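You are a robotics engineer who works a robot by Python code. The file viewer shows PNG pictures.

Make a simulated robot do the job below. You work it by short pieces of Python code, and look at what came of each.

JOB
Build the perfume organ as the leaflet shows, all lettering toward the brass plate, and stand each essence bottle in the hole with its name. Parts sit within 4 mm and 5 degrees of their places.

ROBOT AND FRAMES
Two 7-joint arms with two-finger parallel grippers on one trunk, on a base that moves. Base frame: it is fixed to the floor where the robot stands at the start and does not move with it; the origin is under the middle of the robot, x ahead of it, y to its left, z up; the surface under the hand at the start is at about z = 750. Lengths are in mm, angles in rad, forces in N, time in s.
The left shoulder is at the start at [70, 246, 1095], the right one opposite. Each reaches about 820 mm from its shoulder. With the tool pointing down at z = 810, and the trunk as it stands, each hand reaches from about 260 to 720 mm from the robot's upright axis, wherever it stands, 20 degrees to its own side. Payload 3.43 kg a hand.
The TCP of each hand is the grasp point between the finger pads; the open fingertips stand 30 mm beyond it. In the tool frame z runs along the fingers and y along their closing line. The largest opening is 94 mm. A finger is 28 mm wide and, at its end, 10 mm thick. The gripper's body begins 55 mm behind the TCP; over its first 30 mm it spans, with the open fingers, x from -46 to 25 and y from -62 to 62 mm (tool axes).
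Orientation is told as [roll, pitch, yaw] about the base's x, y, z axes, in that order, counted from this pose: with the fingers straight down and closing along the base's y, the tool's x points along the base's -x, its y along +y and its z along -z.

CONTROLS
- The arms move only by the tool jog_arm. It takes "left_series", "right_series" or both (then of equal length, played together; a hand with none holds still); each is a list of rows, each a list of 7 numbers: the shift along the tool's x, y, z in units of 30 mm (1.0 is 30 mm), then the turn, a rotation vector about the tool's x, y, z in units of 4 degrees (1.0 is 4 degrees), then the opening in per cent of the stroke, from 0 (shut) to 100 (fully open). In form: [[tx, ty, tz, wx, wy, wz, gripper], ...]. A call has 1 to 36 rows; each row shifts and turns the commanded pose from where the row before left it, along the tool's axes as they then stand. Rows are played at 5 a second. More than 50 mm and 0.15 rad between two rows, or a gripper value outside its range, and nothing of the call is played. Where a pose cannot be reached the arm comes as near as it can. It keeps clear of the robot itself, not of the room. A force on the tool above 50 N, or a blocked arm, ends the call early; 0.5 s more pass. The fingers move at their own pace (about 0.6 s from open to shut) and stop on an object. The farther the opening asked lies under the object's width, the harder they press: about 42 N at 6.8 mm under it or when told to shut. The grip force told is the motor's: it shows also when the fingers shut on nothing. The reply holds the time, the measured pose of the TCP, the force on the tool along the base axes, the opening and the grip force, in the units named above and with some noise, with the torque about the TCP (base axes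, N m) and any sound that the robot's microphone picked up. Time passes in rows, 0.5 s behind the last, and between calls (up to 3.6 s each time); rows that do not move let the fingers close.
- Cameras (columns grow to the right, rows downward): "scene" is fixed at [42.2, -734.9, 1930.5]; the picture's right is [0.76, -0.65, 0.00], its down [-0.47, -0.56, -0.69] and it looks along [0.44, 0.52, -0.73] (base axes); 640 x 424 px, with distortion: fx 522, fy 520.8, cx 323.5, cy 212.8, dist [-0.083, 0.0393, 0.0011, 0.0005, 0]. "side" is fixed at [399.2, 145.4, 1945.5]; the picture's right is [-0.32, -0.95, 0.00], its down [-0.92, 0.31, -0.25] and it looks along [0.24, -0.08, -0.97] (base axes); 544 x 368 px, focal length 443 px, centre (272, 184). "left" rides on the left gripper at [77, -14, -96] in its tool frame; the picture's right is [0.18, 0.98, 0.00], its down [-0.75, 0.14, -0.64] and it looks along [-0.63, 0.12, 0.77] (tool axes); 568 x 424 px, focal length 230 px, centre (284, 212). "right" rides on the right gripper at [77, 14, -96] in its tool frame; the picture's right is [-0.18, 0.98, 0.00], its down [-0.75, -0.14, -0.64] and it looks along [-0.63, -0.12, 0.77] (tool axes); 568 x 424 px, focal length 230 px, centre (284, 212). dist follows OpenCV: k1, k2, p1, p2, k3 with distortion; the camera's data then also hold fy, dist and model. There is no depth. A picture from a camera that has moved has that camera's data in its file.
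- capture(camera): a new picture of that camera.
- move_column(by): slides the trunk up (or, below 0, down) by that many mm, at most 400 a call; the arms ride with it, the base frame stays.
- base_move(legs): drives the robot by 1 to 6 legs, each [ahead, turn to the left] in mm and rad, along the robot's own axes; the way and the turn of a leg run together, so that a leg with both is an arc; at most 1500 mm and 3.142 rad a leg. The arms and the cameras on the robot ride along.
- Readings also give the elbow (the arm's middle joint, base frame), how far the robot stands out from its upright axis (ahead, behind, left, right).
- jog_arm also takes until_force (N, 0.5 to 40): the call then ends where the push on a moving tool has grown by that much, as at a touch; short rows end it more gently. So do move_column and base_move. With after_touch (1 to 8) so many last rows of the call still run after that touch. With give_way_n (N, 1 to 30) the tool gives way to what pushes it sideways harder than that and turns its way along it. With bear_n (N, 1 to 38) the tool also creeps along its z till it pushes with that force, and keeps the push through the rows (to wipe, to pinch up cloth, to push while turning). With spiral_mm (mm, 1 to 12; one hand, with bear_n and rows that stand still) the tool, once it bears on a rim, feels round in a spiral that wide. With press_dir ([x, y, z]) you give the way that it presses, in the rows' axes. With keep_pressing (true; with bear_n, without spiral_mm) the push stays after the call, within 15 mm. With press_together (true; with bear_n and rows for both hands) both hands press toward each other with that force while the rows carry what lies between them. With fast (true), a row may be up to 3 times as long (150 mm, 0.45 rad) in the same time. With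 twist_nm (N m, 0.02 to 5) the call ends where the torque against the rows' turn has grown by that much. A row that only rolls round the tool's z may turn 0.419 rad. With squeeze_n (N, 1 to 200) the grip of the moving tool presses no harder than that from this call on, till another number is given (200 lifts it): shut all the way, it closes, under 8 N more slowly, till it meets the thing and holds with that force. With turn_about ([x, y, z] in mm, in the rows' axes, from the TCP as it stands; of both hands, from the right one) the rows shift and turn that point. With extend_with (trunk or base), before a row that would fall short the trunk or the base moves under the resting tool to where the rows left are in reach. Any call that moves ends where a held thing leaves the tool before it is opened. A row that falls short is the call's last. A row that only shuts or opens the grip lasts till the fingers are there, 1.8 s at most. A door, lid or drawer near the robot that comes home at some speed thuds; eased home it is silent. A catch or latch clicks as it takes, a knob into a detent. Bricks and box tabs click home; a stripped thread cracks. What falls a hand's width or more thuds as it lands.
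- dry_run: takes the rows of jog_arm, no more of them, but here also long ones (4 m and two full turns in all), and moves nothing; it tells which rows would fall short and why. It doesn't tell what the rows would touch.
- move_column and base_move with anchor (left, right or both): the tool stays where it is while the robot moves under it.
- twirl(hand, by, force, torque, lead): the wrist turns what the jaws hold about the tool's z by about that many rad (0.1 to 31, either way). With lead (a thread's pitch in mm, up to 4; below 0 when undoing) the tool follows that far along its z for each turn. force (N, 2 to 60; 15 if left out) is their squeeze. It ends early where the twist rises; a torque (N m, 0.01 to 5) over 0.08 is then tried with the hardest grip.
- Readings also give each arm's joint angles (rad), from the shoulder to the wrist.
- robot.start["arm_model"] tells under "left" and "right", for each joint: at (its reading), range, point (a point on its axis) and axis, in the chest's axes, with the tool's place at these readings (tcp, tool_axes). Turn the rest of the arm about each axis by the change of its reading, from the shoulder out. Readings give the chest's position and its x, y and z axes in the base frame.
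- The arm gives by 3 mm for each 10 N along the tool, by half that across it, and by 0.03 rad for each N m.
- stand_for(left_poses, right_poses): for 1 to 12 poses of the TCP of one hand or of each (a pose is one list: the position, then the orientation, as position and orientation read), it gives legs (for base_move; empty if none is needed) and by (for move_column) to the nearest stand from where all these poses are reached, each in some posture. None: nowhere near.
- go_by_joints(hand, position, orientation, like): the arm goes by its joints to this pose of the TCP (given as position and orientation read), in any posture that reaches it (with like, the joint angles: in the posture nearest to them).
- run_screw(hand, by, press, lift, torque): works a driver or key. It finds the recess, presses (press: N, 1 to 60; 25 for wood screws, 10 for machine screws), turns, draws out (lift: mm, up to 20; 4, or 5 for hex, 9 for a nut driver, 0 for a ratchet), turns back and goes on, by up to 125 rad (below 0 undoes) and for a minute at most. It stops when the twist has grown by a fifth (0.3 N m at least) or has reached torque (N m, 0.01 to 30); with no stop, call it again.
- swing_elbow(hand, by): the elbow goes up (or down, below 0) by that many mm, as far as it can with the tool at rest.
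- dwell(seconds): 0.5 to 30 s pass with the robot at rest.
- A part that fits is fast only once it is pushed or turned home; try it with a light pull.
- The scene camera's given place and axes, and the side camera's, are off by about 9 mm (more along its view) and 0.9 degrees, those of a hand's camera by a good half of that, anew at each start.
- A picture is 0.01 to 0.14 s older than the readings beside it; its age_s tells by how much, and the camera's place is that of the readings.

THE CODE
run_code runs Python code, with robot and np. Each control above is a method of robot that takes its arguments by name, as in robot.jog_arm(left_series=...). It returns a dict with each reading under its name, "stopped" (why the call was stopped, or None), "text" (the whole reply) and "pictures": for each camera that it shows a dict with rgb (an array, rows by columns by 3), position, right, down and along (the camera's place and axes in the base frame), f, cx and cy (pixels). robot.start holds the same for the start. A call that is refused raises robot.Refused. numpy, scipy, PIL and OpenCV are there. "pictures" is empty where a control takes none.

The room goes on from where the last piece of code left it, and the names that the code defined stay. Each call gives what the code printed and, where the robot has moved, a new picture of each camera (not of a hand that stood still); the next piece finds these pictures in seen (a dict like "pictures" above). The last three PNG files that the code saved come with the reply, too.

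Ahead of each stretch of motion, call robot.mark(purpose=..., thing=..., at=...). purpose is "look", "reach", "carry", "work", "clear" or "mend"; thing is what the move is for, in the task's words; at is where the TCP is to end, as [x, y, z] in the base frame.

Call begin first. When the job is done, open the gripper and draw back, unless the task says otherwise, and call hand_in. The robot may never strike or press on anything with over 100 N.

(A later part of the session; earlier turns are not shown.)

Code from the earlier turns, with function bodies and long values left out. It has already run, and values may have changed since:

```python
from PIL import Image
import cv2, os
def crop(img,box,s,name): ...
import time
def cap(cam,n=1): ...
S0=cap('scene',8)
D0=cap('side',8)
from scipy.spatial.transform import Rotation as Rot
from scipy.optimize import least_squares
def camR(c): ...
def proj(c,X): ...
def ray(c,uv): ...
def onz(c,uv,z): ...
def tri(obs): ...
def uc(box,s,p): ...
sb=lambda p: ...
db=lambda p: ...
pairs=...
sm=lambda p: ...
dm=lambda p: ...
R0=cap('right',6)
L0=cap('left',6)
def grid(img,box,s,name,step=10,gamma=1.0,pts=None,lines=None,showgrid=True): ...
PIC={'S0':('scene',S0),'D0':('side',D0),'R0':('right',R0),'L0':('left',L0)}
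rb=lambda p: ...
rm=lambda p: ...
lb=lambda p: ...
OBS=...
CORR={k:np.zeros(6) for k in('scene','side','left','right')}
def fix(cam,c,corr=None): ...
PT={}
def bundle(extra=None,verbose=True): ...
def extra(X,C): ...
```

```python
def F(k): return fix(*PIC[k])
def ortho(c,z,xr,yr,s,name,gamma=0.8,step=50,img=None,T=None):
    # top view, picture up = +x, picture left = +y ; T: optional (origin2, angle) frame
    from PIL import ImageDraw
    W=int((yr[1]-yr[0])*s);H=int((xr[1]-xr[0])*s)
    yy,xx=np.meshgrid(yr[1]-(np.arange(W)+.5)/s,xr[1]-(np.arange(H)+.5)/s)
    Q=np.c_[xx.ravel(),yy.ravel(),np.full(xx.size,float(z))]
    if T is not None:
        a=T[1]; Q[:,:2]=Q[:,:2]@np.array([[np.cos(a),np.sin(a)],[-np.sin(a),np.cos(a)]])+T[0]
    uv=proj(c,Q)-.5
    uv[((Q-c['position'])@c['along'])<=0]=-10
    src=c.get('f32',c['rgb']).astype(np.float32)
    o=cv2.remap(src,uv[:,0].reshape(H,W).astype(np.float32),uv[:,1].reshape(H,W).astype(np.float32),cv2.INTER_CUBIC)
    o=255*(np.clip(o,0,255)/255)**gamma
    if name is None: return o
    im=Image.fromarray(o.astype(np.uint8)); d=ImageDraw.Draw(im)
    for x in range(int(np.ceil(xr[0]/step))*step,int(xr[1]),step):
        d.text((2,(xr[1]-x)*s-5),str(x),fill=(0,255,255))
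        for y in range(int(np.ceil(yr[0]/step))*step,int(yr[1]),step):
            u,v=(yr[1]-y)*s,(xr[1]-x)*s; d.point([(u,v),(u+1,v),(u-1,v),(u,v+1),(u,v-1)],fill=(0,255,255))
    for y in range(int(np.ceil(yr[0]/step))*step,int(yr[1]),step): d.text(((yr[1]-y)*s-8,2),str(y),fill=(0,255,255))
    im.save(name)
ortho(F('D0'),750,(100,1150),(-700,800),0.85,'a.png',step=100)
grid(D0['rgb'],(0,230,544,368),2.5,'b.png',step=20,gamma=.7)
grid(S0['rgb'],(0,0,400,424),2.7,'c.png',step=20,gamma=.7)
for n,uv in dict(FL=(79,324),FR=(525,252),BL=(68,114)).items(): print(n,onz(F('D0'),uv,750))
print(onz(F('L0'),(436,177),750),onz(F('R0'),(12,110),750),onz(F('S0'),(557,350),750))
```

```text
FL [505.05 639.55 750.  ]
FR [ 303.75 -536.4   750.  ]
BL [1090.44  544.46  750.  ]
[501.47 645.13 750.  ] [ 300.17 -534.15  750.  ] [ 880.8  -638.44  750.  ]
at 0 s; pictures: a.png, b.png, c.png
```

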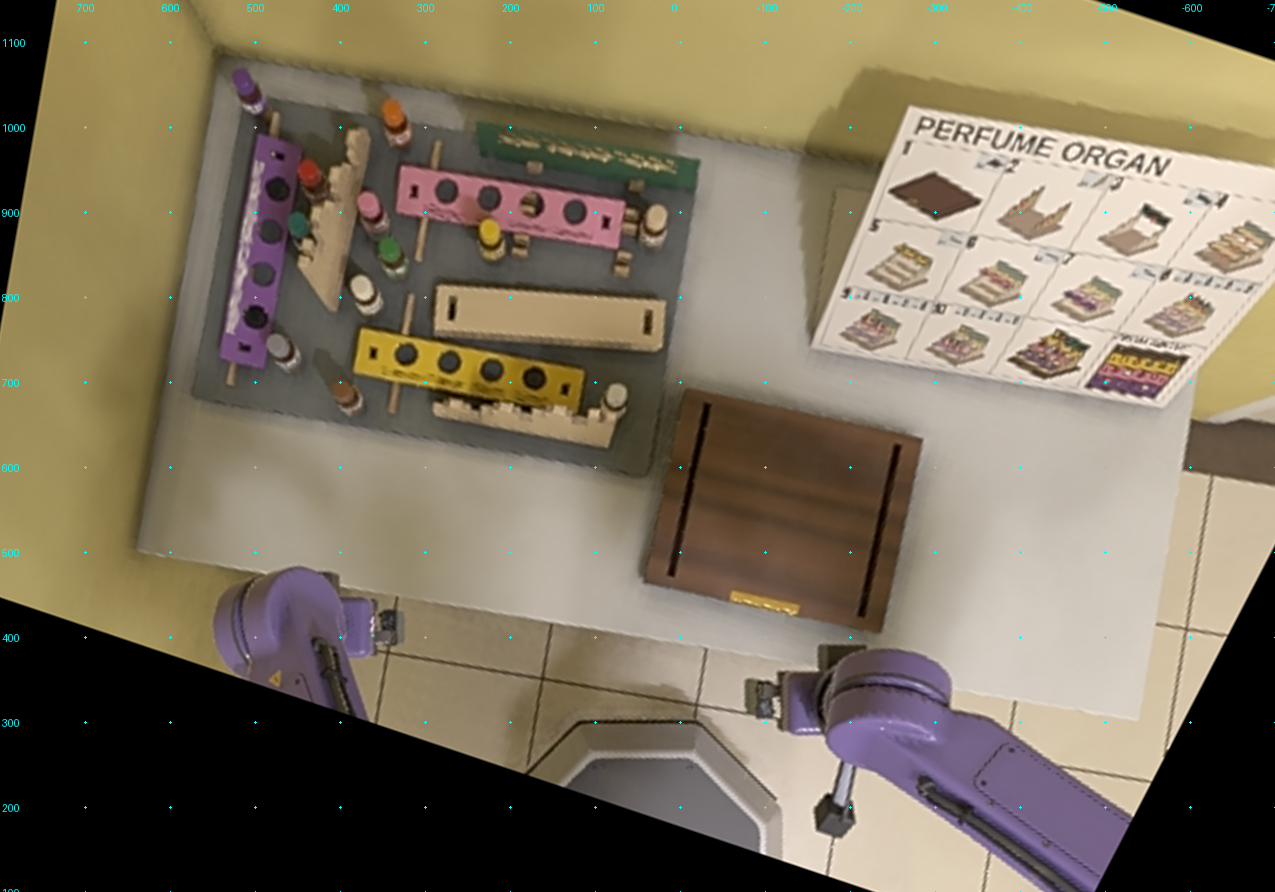

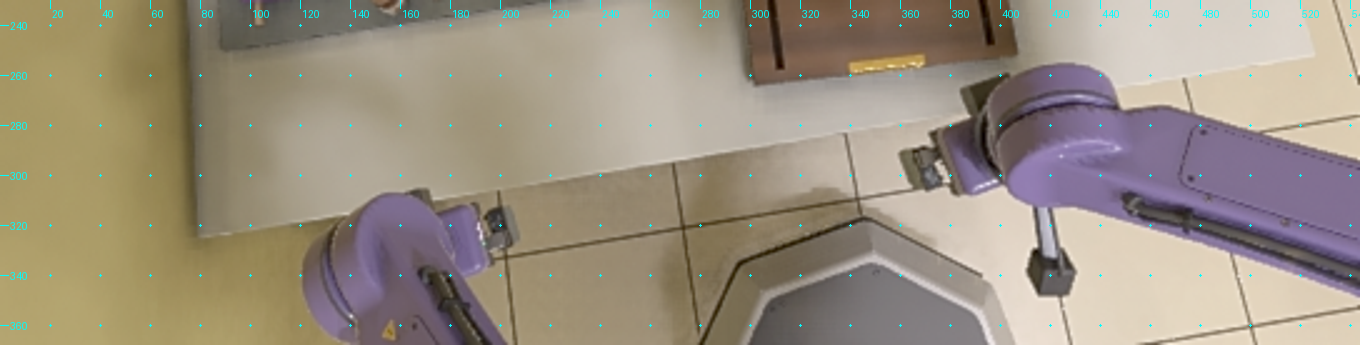

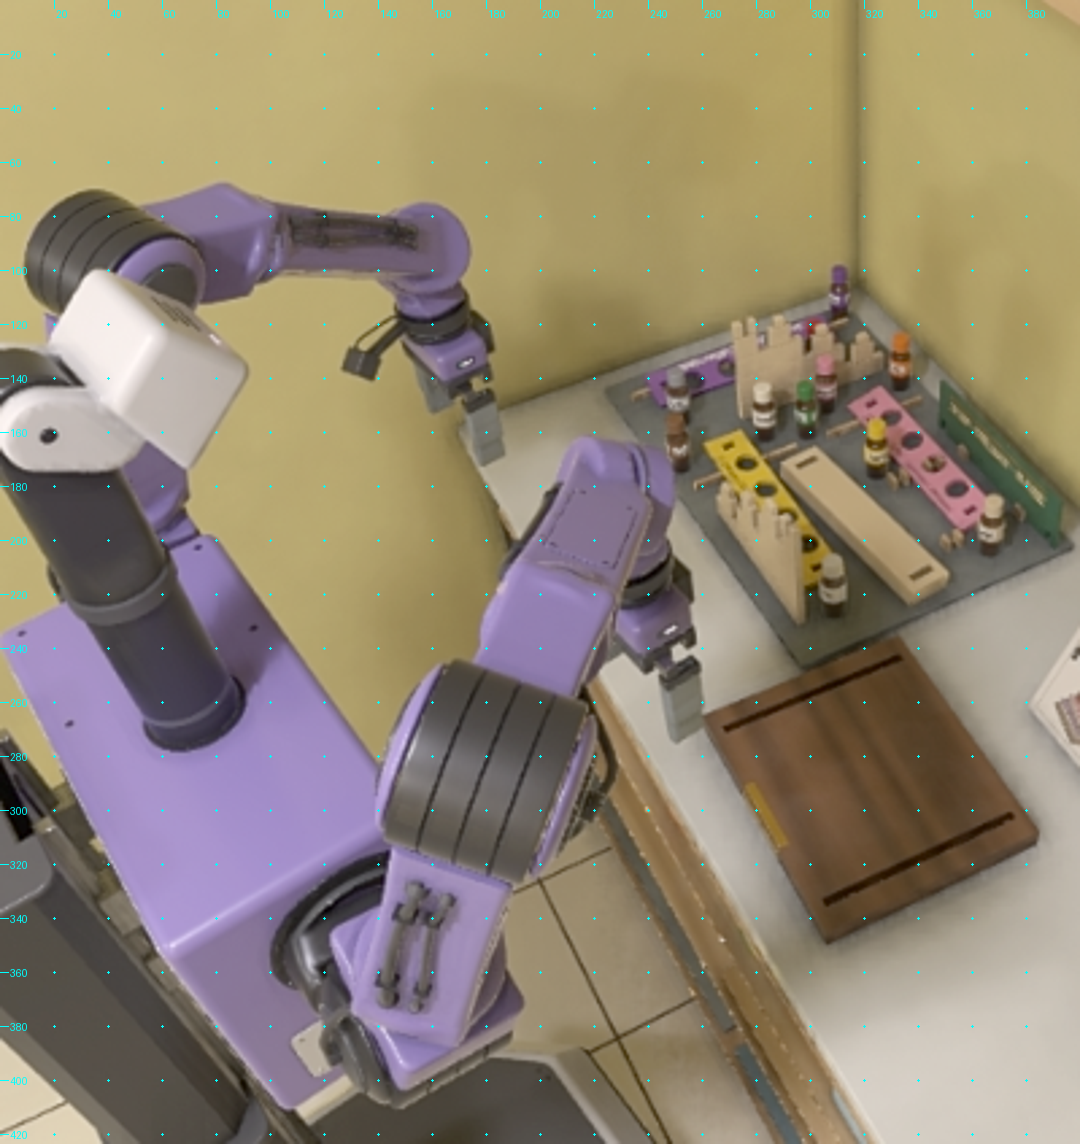

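```python
TA=np.radians(-9.7)
def Rz(a): return np.array([[np.cos(a),-np.sin(a),0],[np.sin(a),np.cos(a),0],[0,0,1.]])
def toT(X): return np.asarray(X,float)@Rz(TA)
def frT(X): return np.asarray(X,float)@Rz(TA).T
grid(R0['rgb'],(0,0,568,130),2.4,'a.png',step=20,gamma=.6)
grid(L0['rgb'],(200,0,480,200),4,'b.png',step=20,gamma=.6)
grid(S0['rgb'],(180,240,640,424),2.8,'c.png',step=20,gamma=.6)
for uv in [(180,62),(300,61),(450,60)]: print('R floor',toT(onz(F('R0'),uv,0)))
for uv in [(345,317),(295,335),(392,340)]: print('base',[onz(F('D0'),uv,z) for z in(100,300)])
def onplane(c,uv,p0,n):
    d=ray(c,uv); return c['position']+d*((np.asarray(p0)-c['position'])@n)/(d@n)
for uv in [(400,10),(520,90),(639,165)]: print('ledge',toT(onplane(F('S0'),uv,frT([990,0,0]),frT([1,0,0]))))
print('corner',toT(tri([(F('S0'),(318,108)),(F('D0'),(67,113))])[0]))
print('leaflet',[toT(tri([(F('S0'),a),(F('D0'),b)])[0]) for a,b in [((437,176.5),(337,53.3)),((561.7,293),(508.7,29)),((481,381),(478,128.5)),((381,261),(334,149))]])
```

```text
R floor [ 405.83 -461.79    0.  ]
R floor [409.64  46.18   0.  ]
R floor [415.26 678.21   0.  ]
base [array([ 247.22, -107.52,  100.  ]), array([264.02, -79.91, 300.  ])]
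base [array([246.63, 104.67, 100.  ]), array([263.49, 109.31, 300.  ])]
base [array([ 106.61, -252.17,  100.  ]), array([ 138.63, -208.91,  300.  ])]
ledge [ 990.    297.27 1303.43]
ledge [ 990.   -128.34 1304.8 ]
ledge [ 990.   -418.34 1317.58]
corner [996.43 736.31 719.6 ]
leaflet [array([ 905.81,  -26.11, 1011.08]), array([ 904.85, -445.16, 1013.62]), array([ 751.31, -444.66,  758.65]), array([754.88, -24.98, 754.67])]
at 0 s; pictures: a.png, b.png, c.png
```

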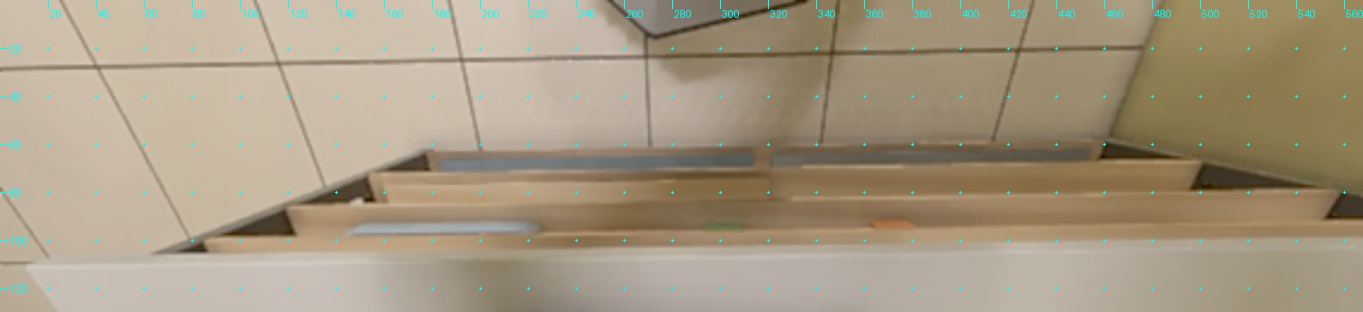

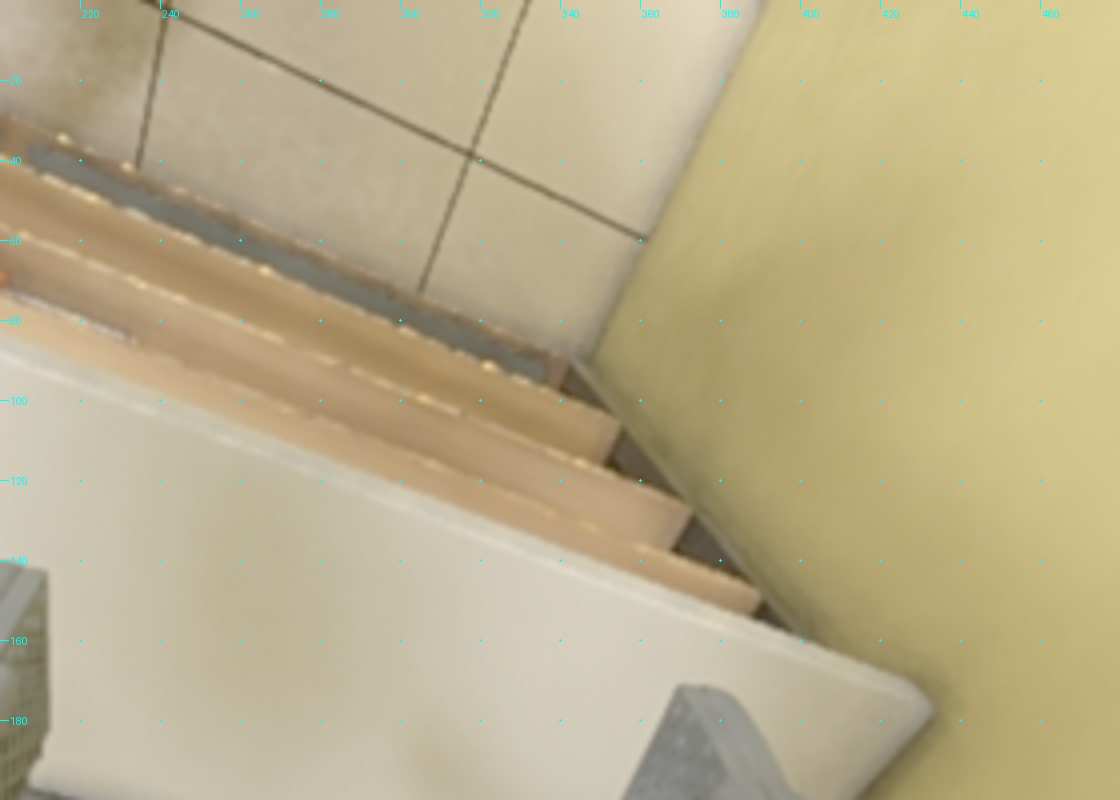

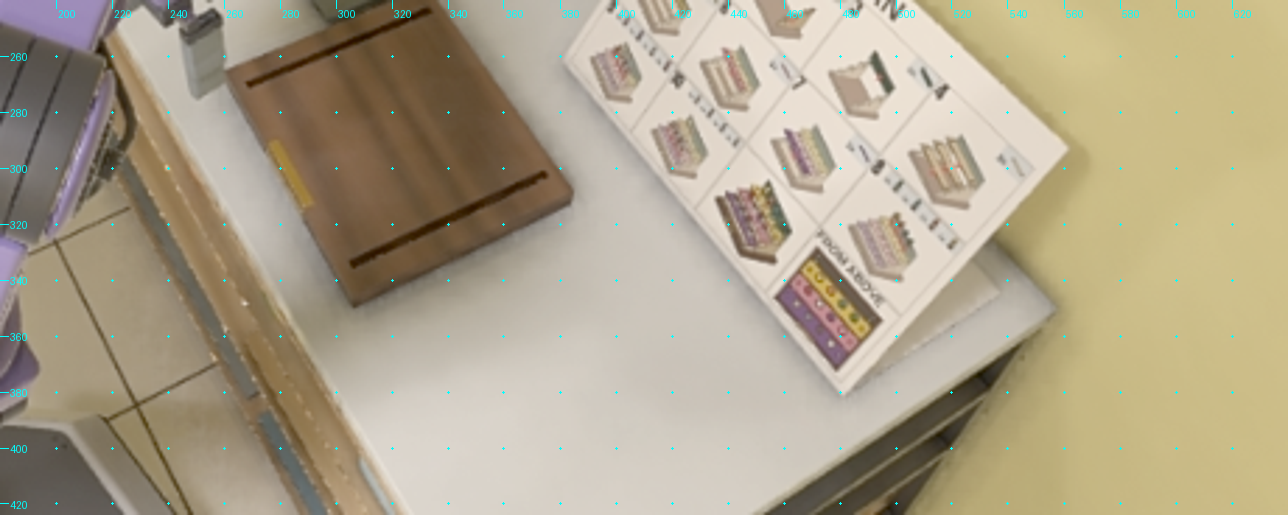

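```python
AM=robot.start['arm_model']
def fk(hand,q,allpts=False):
    m=AM[hand]; R=np.eye(3); t=np.zeros(3); pts=[];ax=[]
    for i in range(7):
        p=R@np.array(m['point'][i])+t; a=R@np.array(m['axis'][i]); a/=np.linalg.norm(a)
        pts.append(p);ax.append(a)
        Ri=Rot.from_rotvec(a*(q[i]-m['at'][i])).as_matrix()
        R=Ri@R; t=Ri@(t-p)+p
    P=R@np.array(m['tcp'])+t; Rt=R@np.array(m['tool_axes']).T
    return (P,Rt,np.array(pts),np.array(ax)) if allpts else (P,Rt)
RD=np.diag([-1.,1,-1])
def ori2R(o): return Rot.from_euler('xyz',o).as_matrix()@RD
def R2ori(R): return Rot.from_matrix(R@RD).as_euler('xyz')
def ik(hand,P,R,q0,it=120):
    rg=np.array(AM[hand]['range']); q=np.array(q0,float)
    for k in range(it):
        p,Rt,pts,ax=fk(hand,q,True)
        e=np.r_[(P-p)/300,Rot.from_matrix(R@Rt.T).as_rotvec()]
        if np.linalg.norm(e)<1e-3: break
        J=np.vstack([np.cross(ax,p-pts).T/300,ax.T])
        for _ in range(3):
            dq=J.T@np.linalg.solve(J@J.T+2e-3*np.eye(6),e)
            bad=((q<=rg[:,0]+.011)&(dq<0))|((q>=rg[:,1]-.011)&(dq>0))
            if not bad.any(): break
            J[:,bad]=0
        dq*=min(1,0.25/np.abs(dq).max()); q=np.clip(q+dq,rg[:,0]+.01,rg[:,1]-.01)
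    return q,np.linalg.norm(e),pts
def toolT(yaw,tilt=0,tdir=0):
    # table frame: yaw (deg); tool z leans by tilt toward direction tdir (deg)
    a=np.radians(tdir); return Rot.from_rotvec(np.radians(tilt)*np.array([np.sin(a),-np.cos(a),0])).as_matrix()@Rz(np.radians(yaw))@RD
targets=[('cheekA',(609,292,850),-90,0,0),('slotR',(560,-136,880),0,0,0),('cheekB',(790,538,850),0,0,0),('slotL',(568,88,880),-180,0,0),
('sign',(910,267,850),-90,0,0),('signP',(650,-28,950),-90,0,0),('shelf',(731,280,800),-80,0,0),('shelfP',(490,-22,840),-90,0,0),('pinkR',(852,347,795),-90,0,0),
('purpR',(749,632,795),-180,0,0),('orange',(908,485,840),-45,0,0),('red',(826,563,840),0,0,0),('purple',(914,652,835),20,35,30),('tan',(843,180,840),-45,0,0),('hole',(610,-105,930),-45,0,0),('holeF',(490,55,880),-45,0,0)]
def test(a0,b0,h,zc):
    Rb=Rz(np.radians(h)); c=np.array([a0,b0,zc]); q=np.array(AM['left']['at'])
    print('stand',a0,b0,h,zc,'shoulder',c+Rb@[70,246,0])
    for n,P,y,t,td in targets:
        q1,e,pts=ik('left',Rb.T@(np.array(P)-c),Rb.T@toolT(y,t,td),q)
        print(f'  {n:8s} e={e:.3f}',q1,'elbow',(c+Rb@pts[3]).round())
test(100,270,-45,1060); test(100,330,-60,1060)
# rectified leaflet
H=cv2.getPerspectiveTransform(np.float32([[437.3,176.3],[561.8,293],[481.3,381.7],[381,261.3]])-.5,np.float32([[0,0],[1400,0],[1400,990],[0,990]]))
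Image.fromarray(cv2.warpPerspective(S0['rgb'],H,(1400,990),flags=cv2.INTER_CUBIC)).save('a.png')
```

```text
stand 100 270 -45 1060 shoulder [ 323.45  394.45 1060.  ]
  cheekA   e=0.000 [ 2.84  0.15 -0.42  2.33  0.11 -0.55 -1.06] elbow [ 441.  356. 1324.]
  slotR    e=0.000 [ 2.15 -0.39  0.06  0.96  0.55 -1.36  1.46] elbow [ 414.  146. 1181.]
  cheekB   e=0.000 [ 2.56  0.58 -0.98  1.55  0.54 -0.98 -0.22] elbow [ 548.  422. 1243.]
  slotL    e=0.000 [ 2.65  0.18  0.23  1.99 -0.17 -0.86 -1.71] elbow [ 470.  314. 1298.]
  sign     e=0.000 [ 2.02  0.54 -0.2   0.77  0.36 -1.39 -0.95] elbow [ 598.  338. 1140.]
  signP    e=0.000 [ 2.41 -0.16  0.    1.26  0.51 -1.35 -0.35] elbow [ 442.  211. 1252.]
  shelf    e=0.000 [ 2.47  0.32 -0.4   1.83  0.2  -0.67 -0.97] elbow [ 531.  333. 1255.]
  shelfP   e=0.001 [ 2.53 -0.39  0.23  1.74  0.49 -0.85 -0.35] elbow [ 365.  188. 1261.]
  pinkR    e=0.000 [ 2.27  0.63 -0.36  1.28  0.15 -0.98 -1.16] elbow [ 586.  385. 1186.]
  purpR    e=0.115 [ 2.96  0.94 -1.05  1.49 -0.23 -0.91 -2.99] elbow [ 529.  541. 1205.]
  orange   e=0.000 [ 2.19  0.81 -0.54  0.86  0.43 -1.32 -0.59] elbow [ 598.  432. 1149.]
  red      e=0.000 [ 2.47  0.71 -0.94  1.32  0.55 -1.08 -0.18] elbow [ 569.  441. 1209.]
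  purple   e=0.001 [ 2.37  0.8  -0.95  1.26  0.54 -0.32 -0.25] elbow [ 582.  455. 1180.]
  tan      e=0.001 [ 2.11  0.23 -0.37  1.11  0.57 -1.19 -0.18] elbow [ 556.  268. 1181.]
  hole     e=0.000 [ 2.22 -0.37 -0.11  0.98  0.76 -1.48  0.55] elbow [ 417.  158. 1201.]
  holeF    e=0.000 [ 2.81 -0.39  0.19  2.04  0.67 -0.85  0.2 ] elbow [ 323.  232. 1301.]
stand 100 330 -60 1060 shoulder [ 348.04  392.38 1060.  ]
  cheekA   e=0.000 [ 2.9   0.16 -0.66  2.42  0.19 -0.51 -1.13] elbow [ 448.  346. 1330.]
  slotR    e=0.000 [ 2.12 -0.38 -0.34  1.05  0.93 -1.37  1.34] elbow [ 387.  130. 1180.]
  cheekB   e=0.000 [ 2.77  0.65 -1.31  1.66  0.53 -0.92 -0.27] elbow [ 562.  418. 1256.]
  slotL    e=0.000 [ 2.74  0.28  0.02  2.05 -0.19 -0.83 -1.65] elbow [ 486.  314. 1304.]
  sign     e=0.000 [ 2.27  0.73 -0.44  1.    0.28 -1.26 -0.97] elbow [ 611.  342. 1174.]
  signP    e=0.000 [ 2.45 -0.02 -0.17  1.36  0.51 -1.3  -0.34] elbow [ 451.  212. 1264.]
  shelf    e=0.000 [ 2.6   0.44 -0.64  1.93  0.18 -0.61 -0.97] elbow [ 545.  332. 1265.]
  shelfP   e=0.000 [ 2.5  -0.29  0.04  1.78  0.53 -0.83 -0.34] elbow [ 371.  187. 1265.]
  pinkR    e=0.000 [ 2.52  0.78 -0.66  1.43  0.1  -0.9  -1.16] elbow [ 601.  387. 1204.]
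  purpR    e=0.249 [ 2.96  0.86 -1.35  1.63 -0.11 -0.76 -2.99] elbow [ 573.  479. 1223.]
  orange   e=0.001 [ 2.58  0.94 -0.93  1.07  0.35 -1.2  -0.63] elbow [ 611.  433. 1178.]
  red      e=0.000 [ 2.75  0.79 -1.3   1.45  0.53 -1.01 -0.23] elbow [ 583.  439. 1226.]
  purple   e=0.001 [ 2.72  0.91 -1.34  1.39  0.61 -0.25 -0.39] elbow [ 597.  455. 1198.]
  tan      e=0.000 [ 2.24  0.39 -0.54  1.26  0.56 -1.11 -0.22] elbow [ 567.  263. 1202.]
  hole     e=0.001 [ 2.24 -0.21 -0.26  1.09  0.76 -1.42  0.54] elbow [ 422.  157. 1214.]
  holeF    e=0.001 [ 2.77 -0.39 -0.03  2.09  0.79 -0.87  0.17] elbow [ 317.  230. 1299.]
at 0 s; pictures: a.png
```

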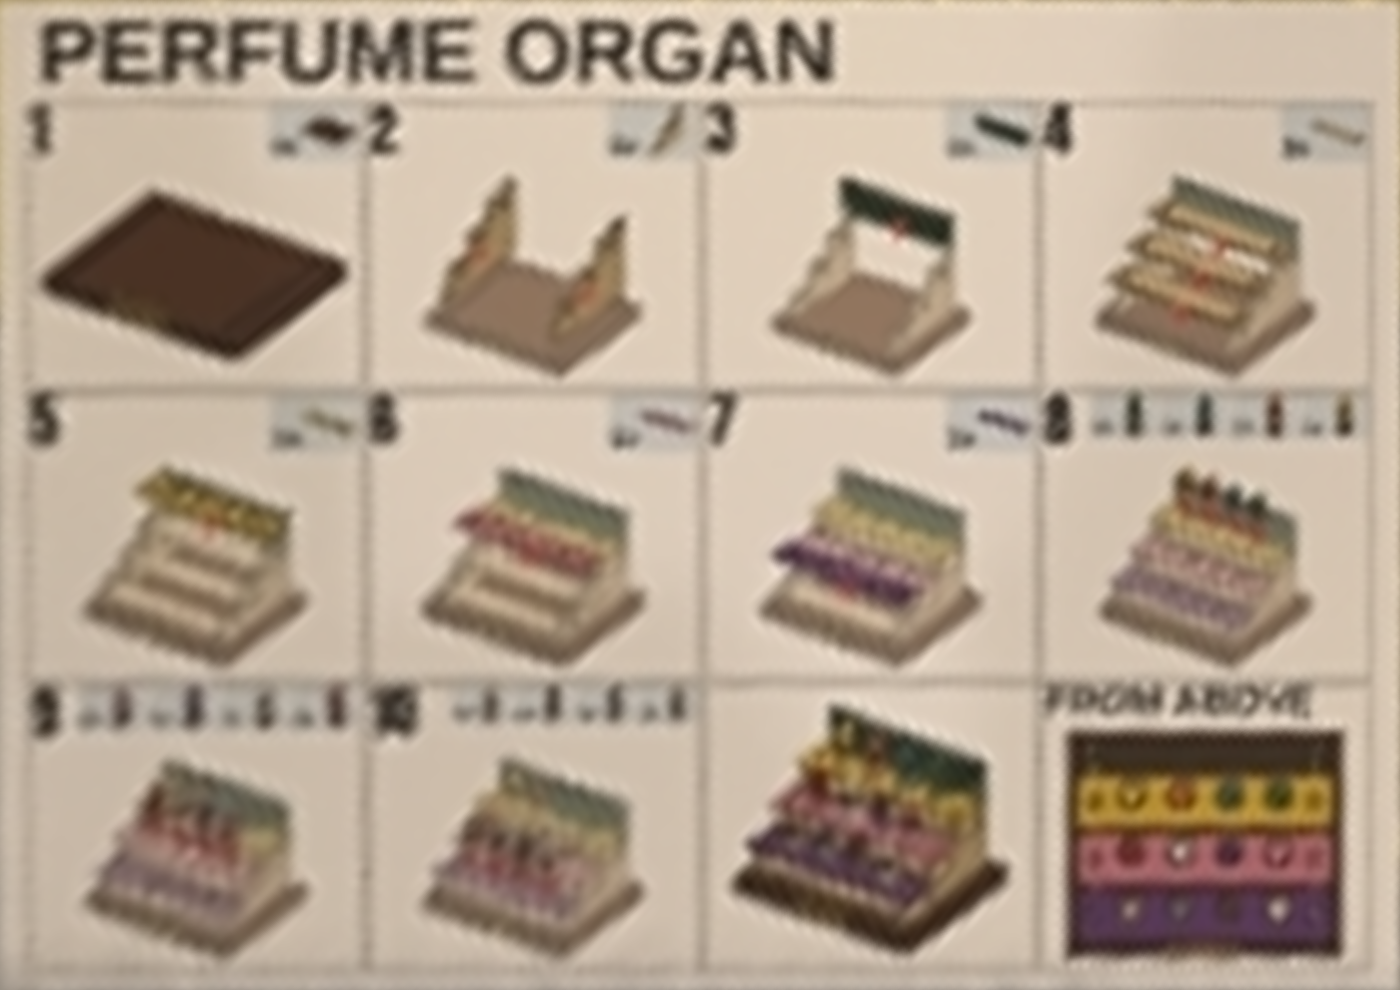

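```python
ST=robot.start
LOG=[]
def upd(r,show=True,hand='left'):
    global ST
    ST=r; LOG.append({k:v for k,v in r.items() if k!='pictures'})
    if show:
        P,R=pose(hand); Rt=Rz(TA).T@R
        print(f"t={r['clock']} stop={r['stopped']} | {hand} T={toT(P)} oriT={np.degrees(R2ori(Rt))} F_T={toT(r[hand+'_ft_force'])} M_T={toT(r[hand+'_wrist_torque'])} w={r[hand+'_grip_width']} gf={r[hand+'_finger_force']} q={np.array(r[hand+'_joint angles'])}")
        ex=[l for l in r['text'].split('\n') if not l.startswith(('clock','left_','right_','trunk travel','robot x','stands out','chest '))]
        if ex: print('   ',' / '.join(ex))
    return r
def pose(hand='left'): return np.array(ST[hand+'_position'],float),ori2R(ST[hand+'_orientation'])
def poseT(hand='left'):
    P,R=pose(hand); return toT(P),Rz(TA).T@R
def mark(purpose,thing,atT): robot.mark(purpose=purpose,thing=thing,at=[float(round(v,1)) for v in frT(atT)])
a0,b0,h=100,270,-55
d=np.hypot(a0,b0); hb=np.degrees(np.arctan2(b0,a0))-180
legs=[[0,float(np.radians(hb-9.7))],[-float(d),0],[0,float(np.radians(h-hb))]]
print(legs)
mark('reach','side cheeks and the other parts (a stand that reaches them all)',np.array([a0,b0,0])+Rz(np.radians(h))@[408,347,1016])
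r=upd(robot.base_move(legs=legs)); print(r['text']); print(toT(r['chest position']),np.degrees(r['robot x, y, heading'][2])+9.7)
```

```text
[[0, -2.0947989162492866], [-287.92360097775935, 0], [0, 0.9655708902089555]]
t=9.7 stop=None | left T=[ 618.07  129.79 1017.  ] oriT=[  0.     0.   -55.62] F_T=[ 0.02 -0.71 -0.2 ] M_T=[0.   0.03 0.  ] w=93.9 gf=0.1 q=[ 2.96 -0.15 -0.38  2.08  0.56 -1.13 -0.19]
clock: 9.7
left_position: [631.1, 23.8, 1017.0]
left_orientation: [0.0, 0.0, -1.14]
left_ft_force: [-0.1, -0.7, -0.2]
left_wrist_torque: [0.01, 0.03, 0.0]
left_grip_width: 93.9
left_finger_force: 0.1
left_joint angles: [2.96, -0.15, -0.382, 2.075, 0.557, -1.134, -0.192]
left_elbow: [400.8, 203.8, 1372.7]
right_position: [217.2, -102.0, 1058.9]
right_orientation: [0.0, -0.002, -1.136]
right_ft_force: [-0.7, -0.5, -0.5]
right_wrist_torque: [0.02, 0.03, -0.02]
right_grip_width: 93.9
right_finger_force: 0.0
right_joint angles: [2.96, 0.316, 0.728, 2.121, -0.023, -1.328, 1.262]
right_elbow: [-83.4, -11.4, 1367.6]
trunk travel left (down, up): [-675.0, 165.0]
robot x, y, heading: [144.2, 249.2, -1.143]
stands out: [460.0, 272.0, 409.0, 389.0]
chest position: [146.0, 249.4, 1095.1]
chest axes: [[0.4185, -0.9082, -0.0001], [0.9082, 0.4185, 0.0001], [-0.0001, -0.0001, 1.0]]
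[ 101.89  270.43 1095.1 ] -55.78907598345309
at 10 s; pictures: scene, right, left, side
```

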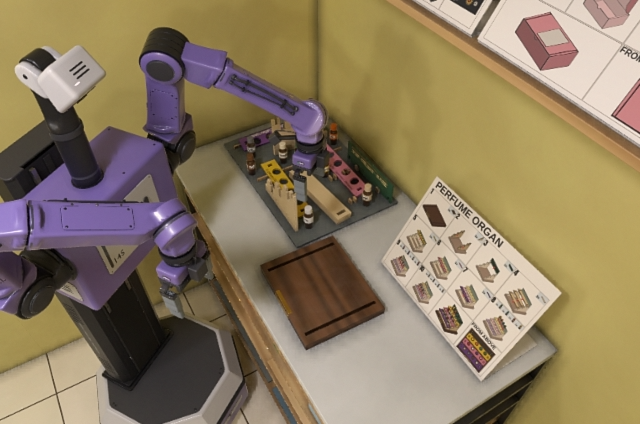

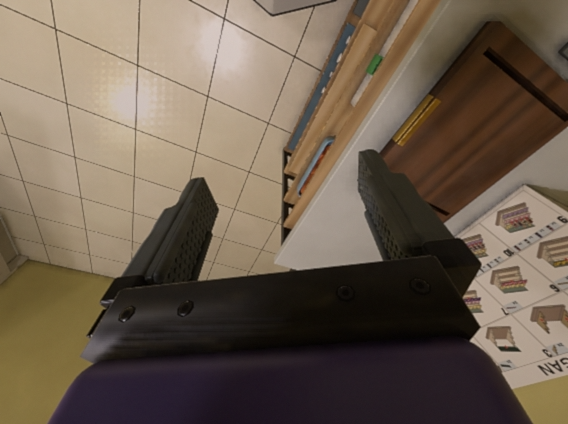

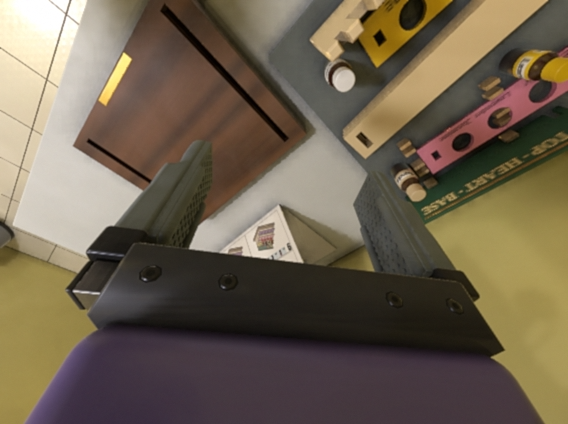

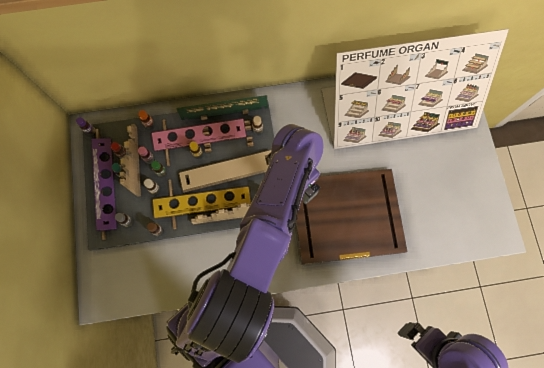

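```python
def cap(cam,n=4):
    ps=[robot.capture(camera=cam)['pictures'][cam] for i in range(n)]
    out=dict(ps[-1]); f=np.mean([p['rgb'].astype(np.float32) for p in ps],0)
    out['f32']=f; out['rgb']=np.clip(f+.5,0,255).astype(np.uint8)
    for k in('position','right','down','along'): out[k]=np.mean([p[k] for p in ps],0)
    out['spread']=np.std([p['position'] for p in ps],0); out['spreadA']=np.std([p['along'] for p in ps],0)
    return out
def snap(name,cam='left',n=4):
    PIC[name]=(cam,cap(cam,n)); return PIC[name][1]
L1=snap('L1','left',5); R1=snap('R1','right',5)
print(L1['spread'],L1['spreadA']*1000,L1['position'],seen['left']['position'])
def show(pic,box,s,name,step=10,gamma=.7,names=None,lines=None):
    c=F(pic); pts=None
    if names is not None: pts=proj(c,[PT[n] if isinstance(n,str) else n for n in names])
    grid(c['rgb'],box,s,name,step=step,gamma=gamma,pts=pts,lines=lines)
show('L1',(60,0,320,230),5,'a.png',names=list(PT))
show('L1',(300,0,568,230),5,'b.png',names=list(PT))
show('R1',(380,10,568,240),5,'c.png',names=list(PT))
```

```text
[0. 0. 0.] [0. 0. 0.] [ 587.6   85.7 1113.8] [ 587.6   85.7 1113.8]
at 10 s; pictures: a.png, b.png, c.png
```

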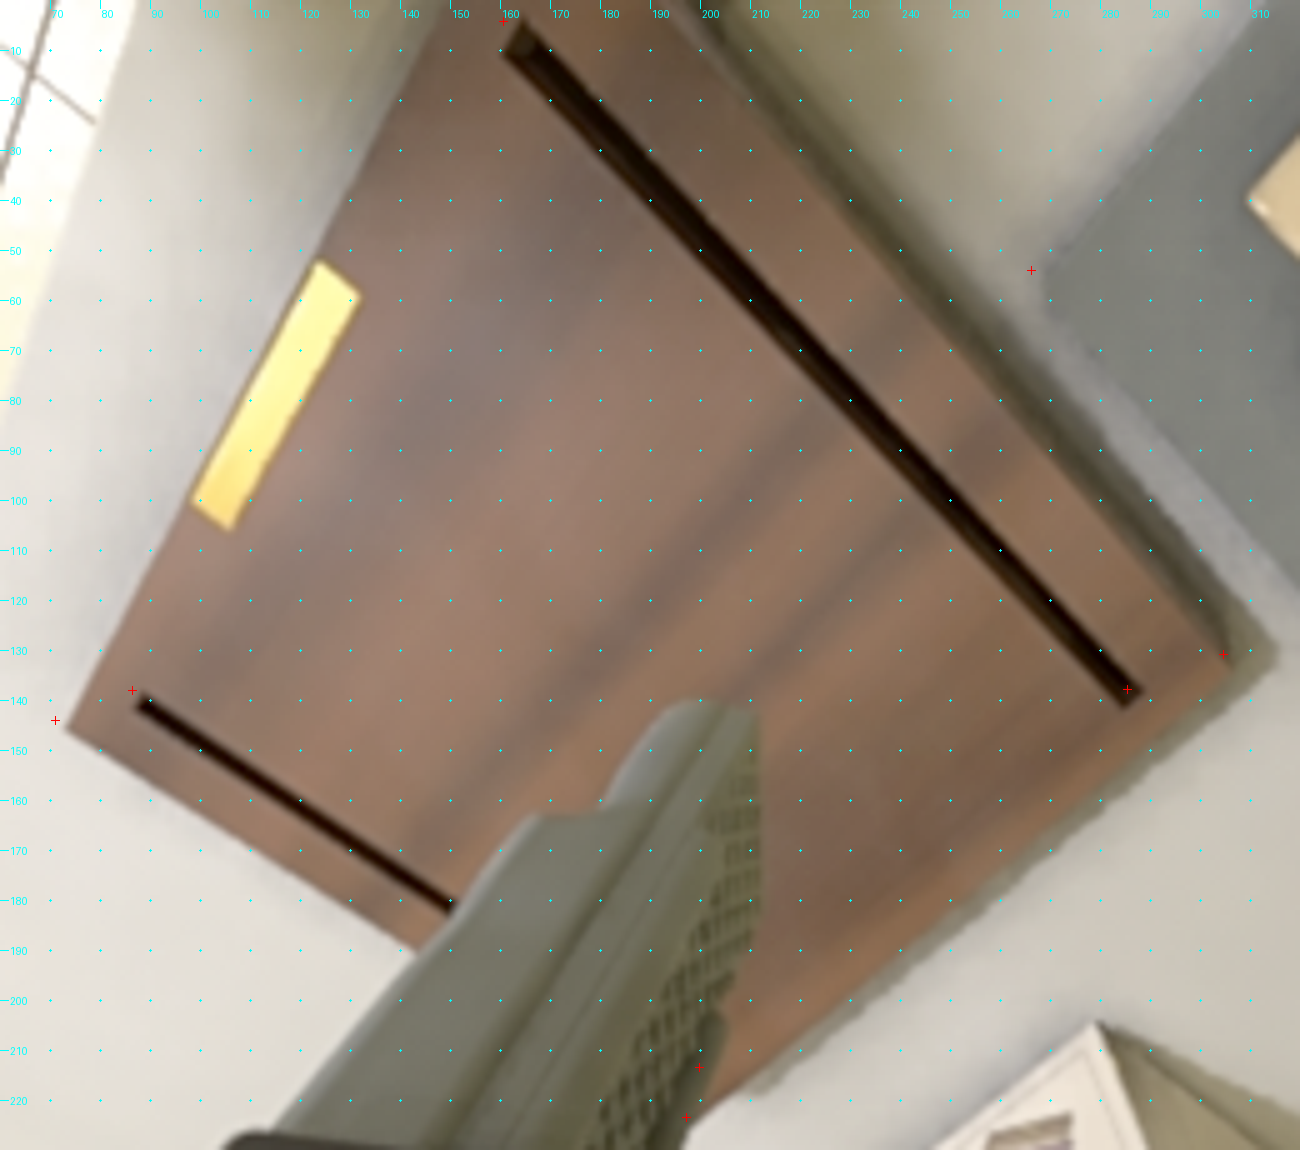

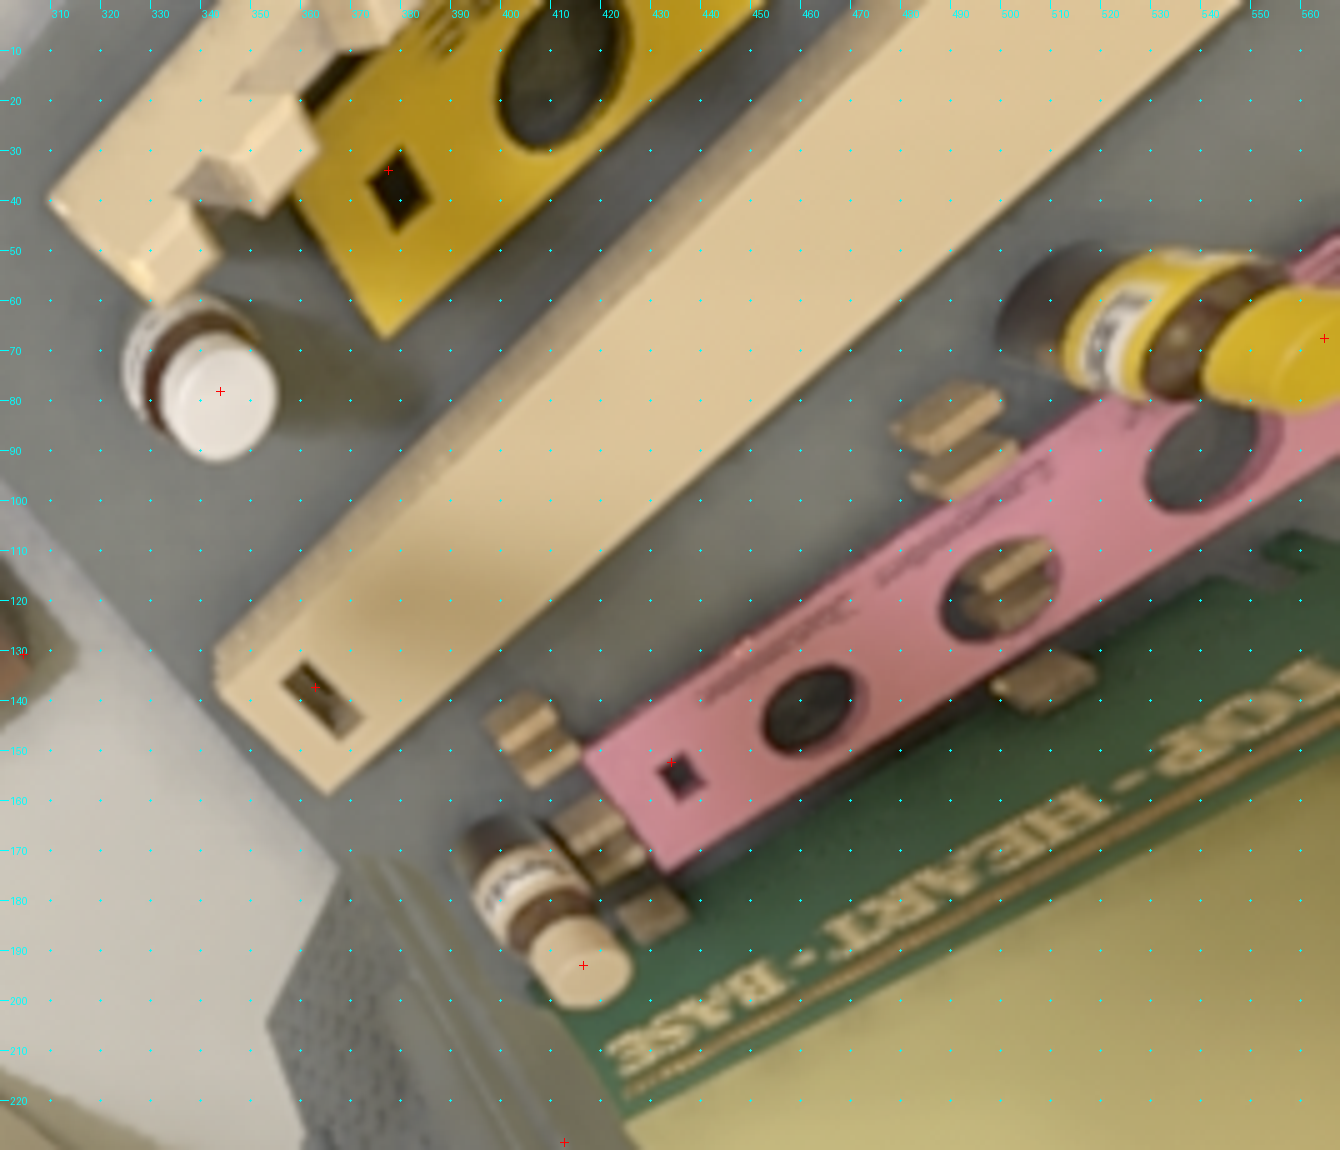

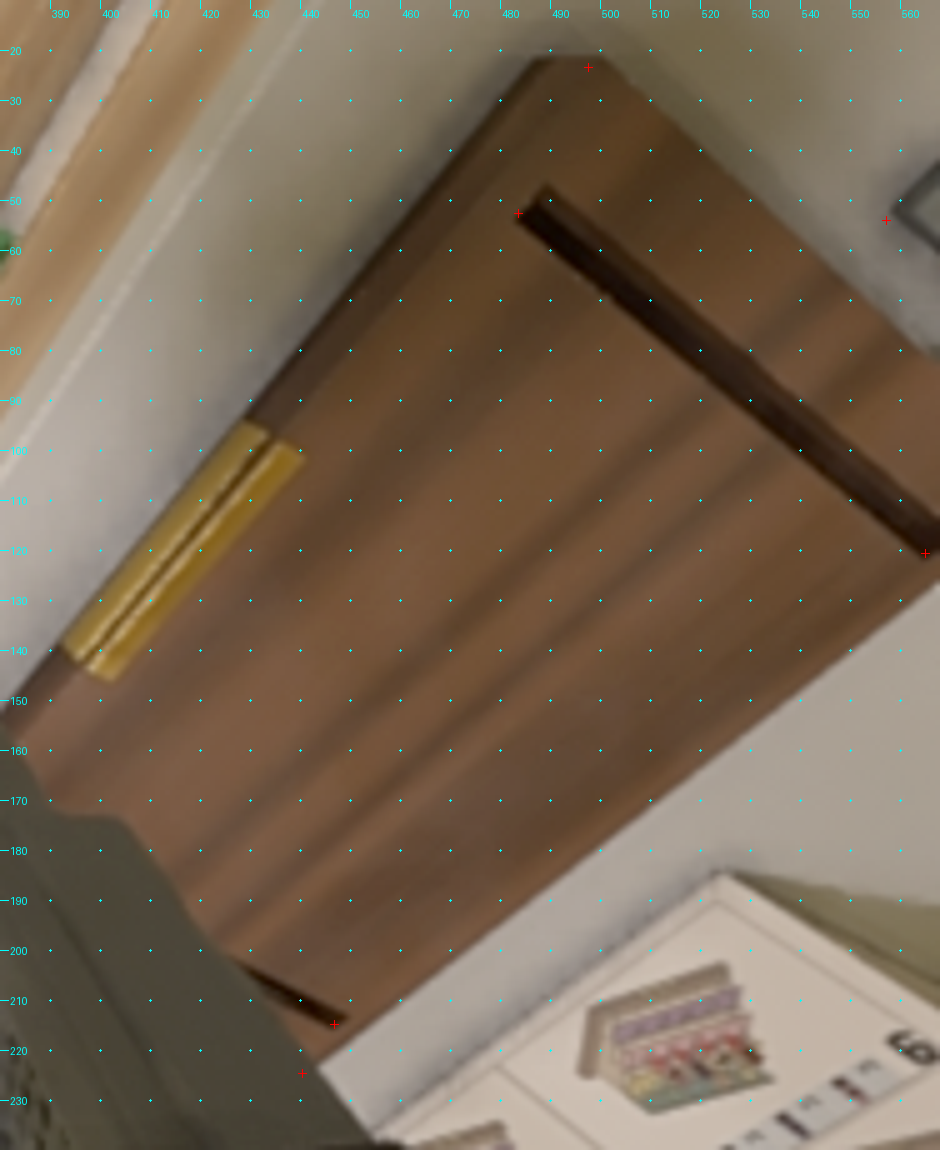

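```python
def add(pic,org,s,d,sg=.5):
    for n,p in d.items():
        OBS[:]=[o for o in OBS if not(o[0]==pic and o[1]==n)]
        OBS.append((pic,n,uc(org,s,p[:2]),p[2] if len(p)>2 else sg))
add('L1',(60,0),5,{'slotL_front':(511,37),'slotL_back':(1135,700),'slotR_front':(139,701),'cFR':(65,729),'cBL':(1231,668,.8),'lfBL':(1095,1021,.7),'br1':(362,296),'br2':(230,531)})
add('L1',(300,0),5,{'lgrey':(218,405,.7),'ye2':(398,190),'sh2':(322,700),'pk2':(680,777),'tan':(582,972,.7),'yellow':(1318,350,1.5)})
add('R1',(380,10),5,{'slotL_front':(531,201),'slotR_back':(345,1022,.8),'cFL':(603,57,.8),'cBR':(318,1067,.8),'matFR':(897,210,1),'lfBL':(724,870,.7),'br1':(306,458,.7),'br2':(110,682,.7)})
add('R0',(190,125),6,{'lfBL':(564,768,.7),'br1':(712,168,.7),'br2':(437,161,.7)})
add('L0',(0,50),3.4,{'lfBL':(66,558,.8)})
add('S0',(375,170),6,{'lfBL':(36,548,.7)}); add('D0',(320,20),6,{'lfBL':(84,773,.7)})
add('S0',(250,225),7,{'br1':(203,453,.7),'br2':(295,614,.7)}); add('D0',(280,160),8,{'br1':(476,760,.7),'br2':(718,733,.7)})
PN={}; STO=np.zeros(3)
def fix2(pic,C=None,pn=None,sto=None):
    cam,c=PIC[pic]; p=(CORR[cam] if C is None else C).copy()
    pn=PN.get(pic) if pn is None else pn
    o=fix(cam,c,p if pn is None else p+pn)
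    if cam in('left','right') and pic in('L0','R0'):
        s=STO if sto is None else sto; Rr=Rz(s[2]); o['position']=Rr@o['position']+[s[0],s[1],0]
        for k in('right','down','along'): o[k]=Rr@o[k]
    return o
def F(k): return fix2(k)
SC=np.array([1,1,1,.01,.01,.01])
def bundle(extra=None,verbose=True,shownames=None):
    global STO
    cnt={}
    for o in OBS: cnt[o[1]]=cnt.get(o[1],0)+1
    names=sorted(n for n in cnt if cnt[n]>=2); cams=list(CORR); idx={n:i for i,n in enumerate(names)}
    X0=[PT[n] if n in PT else tri([(F(o[0]),o[2]) for o in OBS if o[1]==n])[0] for n in names]
    by={}
    for o in OBS:
        if o[1] in idx: by.setdefault(o[0],[]).append(o)
    hp=[p for p in by if PIC[p][0] in('left','right')]; n0=27+6*len(hp)
    pre={p:([idx[o[1]] for o in v],np.array([o[2] for o in v]),np.array([o[3] for o in v])[:,None]) for p,v in by.items()}
    cache={}
    def res(x,detail=False):
        C={c:x[6*i:6*i+6]*SC for i,c in enumerate(cams)}; sto=x[24:27]*[1,1,.01]; X=x[n0:].reshape(-1,3)
        pn={p:x[27+6*i:33+6*i]*SC for i,p in enumerate(hp)}
        r=[];det=[]
        for pic,(ii,uv,sg) in pre.items():
            key=(pic,C[PIC[pic][0]].tobytes(),pn.get(pic,np.zeros(6)).tobytes(),sto.tobytes())
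            if key not in cache:
                if len(cache)>3000: cache.clear()
                cache[key]=fix2(pic,C[PIC[pic][0]],pn.get(pic,np.zeros(6)),sto)
            e=proj(cache[key],X[ii])-uv; r.append((e/sg).ravel())
            if detail: det+=[(pic,o[1],ee) for o,ee in zip(by[pic],e)]
        for c in cams: r.append(C[c]/(np.array([6,6,10,.01,.01,.01])*(1 if c in('scene','side') else .55)))
        for p in hp: r.append(pn[p]/np.array([.3,.3,.3,.0015,.0015,.0015]))
        r.append(sto/np.array([1.5,1.5,.003]))
        if extra: r.append(np.array(extra({n:X[i] for n,i in idx.items()},C)).ravel())
        return det if detail else np.concatenate(r)
    x0=np.r_[np.concatenate([CORR[c]/SC for c in cams]),STO/[1,1,.01],np.concatenate([PN.get(p,np.zeros(6))/SC for p in hp]),np.ravel(X0)]
    s=least_squares(res,x0,loss='soft_l1',f_scale=2,max_nfev=25)
    for i,c in enumerate(cams): CORR[c]=s.x[6*i:6*i+6]*SC
    STO=s.x[24:27]*[1,1,.01]
    for i,p in enumerate(hp): PN[p]=s.x[27+6*i:33+6*i]*SC
    for n,i in idx.items(): PT[n]=s.x[n0:].reshape(-1,3)[i]
    sd=np.sqrt(np.diag(np.linalg.pinv(s.jac.T@s.jac)))
    print('cost',s.cost,'nobs',len(OBS),'sto',STO*[1,1,57.3])
    if verbose:
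        for i,c in enumerate(cams): print(c,CORR[c][:3],np.degrees(CORR[c][3:]),'sd',sd[6*i:6*i+3],sd[6*i+3:6*i+6]*.573)
    for n,i in idx.items():
        if shownames is None or n in shownames: print(n,toT(PT[n]),'sd',sd[n0+3*i:n0+3+3*i])
    for p,n,e in res(s.x,True):
        if np.linalg.norm(e)>1.3: print('  big',p,n,e)
t=time.time(); bundle(extra); print(time.time()-t)
grid(S0['rgb'],(262,172,312,236),16,'a.png',step=5,gamma=.8)
grid(D0['rgb'],(184,192,276,230),14,'b.png',step=5,gamma=.8)
grid(S0['rgb'],(264,110,334,162),16,'c.png',step=5,gamma=.8)
```

```text
cost 22.967224319373898 nobs 113 sto [ 0.   -0.06  0.04]
scene [-1.9   1.88  0.11] [-0.59 -0.14  0.  ] sd [4.87 4.94 7.23] [0.19 0.2  0.24]
side [-2.16 -2.58 -2.34] [ 0.39 -0.07 -0.08] sd [4.92 5.26 5.54] [0.26 0.24 0.21]
left [-1.28  1.39  1.55] [-0.18  0.03 -0.22] sd [2.35 2.31 3.2 ] [0.21 0.19 0.18]
right [ 0.17 -1.57 -1.82] [ 0.03 -0.18 -0.1 ] sd [1.82 2.38 2.83] [0.19 0.19 0.18]
br1 [459.41  20.44 774.69] sd [1.92 1.7  4.49]
br2 [455.9  -60.42 775.05] sd [1.9  1.95 4.53]
brown [599.16 488.23 835.22] sd [3.7  3.44 4.61]
cBL [680.78 111.01 774.2 ] sd [3.13 2.14 4.44]
cBR [ 668.92 -167.73  774.21] sd [3.04 2.93 4.44]
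cFL [451.55 120.64 774.15] sd [2.06 1.64 4.44]
cFR [ 440.02 -159.19  774.16] sd [1.94 2.37 4.44]
green [761.37 462.79 835.06] sd [4.58 3.61 4.73]
grey [636.62 566.   835.17] sd [4.18 4.11 4.78]
lfBL [758.76 -26.15 751.94] sd [3.54 2.59 4.82]
lgrey [645.87 189.92 835.67] sd [3.01 2.07 4.73]
matFL [578.57 679.8  752.52] sd [4.22 4.65 4.82]
matFR [576.46 138.21 752.53] sd [2.88 1.92 4.8 ]
orange [910.75 485.8  835.19] sd [5.61 4.03 4.79]
pink [807.41 494.9  835.18] sd [4.94 3.83 4.74]
pk1 [853.5  460.02 768.93] sd [5.92 4.29 7.59]
pk2 [855.18 234.68 772.19] sd [5.16 2.64 5.89]
purple [917.27 653.34 834.92] sd [6.08 4.85 4.8 ]
red [829.08 563.45 836.19] sd [ 7.95  6.69 11.41]
sgnL [914.89 391.62 830.35] sd [ 8.09  5.39 10.69]
sgnR [910.62 142.88 837.56] sd [7.05 4.35 9.39]
sh1 [722.38 391.55 784.21] sd [4.67 3.71 7.02]
sh2 [745.65 167.83 784.44] sd [3.96 2.3  5.73]
slotL_back [667.88  83.41 774.23] sd [2.97 2.07 4.44]
slotL_front [463.    92.23 774.33] sd [1.97 1.59 4.43]
slotR_back [ 658.   -141.31  774.23] sd [2.9  2.72 4.44]
slotR_front [ 453.62 -132.12  774.27] sd [1.93 2.21 4.44]
tan [845.11 179.1  835.24] sd [4.47 2.59 4.65]
white [715.41 486.6  835.19] sd [4.36 3.67 4.72]
ye1 [659.18 473.93 777.18] sd [4.05 3.38 5.01]
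ye2 [657.83 249.1  768.12] sd [3.47 2.37 6.72]
yellow [799.55 357.81 835.11] sd [4.54 3.06 4.71]
  big S0 cFR [-0.53 -1.94]
  big L0 matFR [ 0.04 -1.56]
2.1817991733551025
at 10 s; pictures: a.png, b.png, c.png
```

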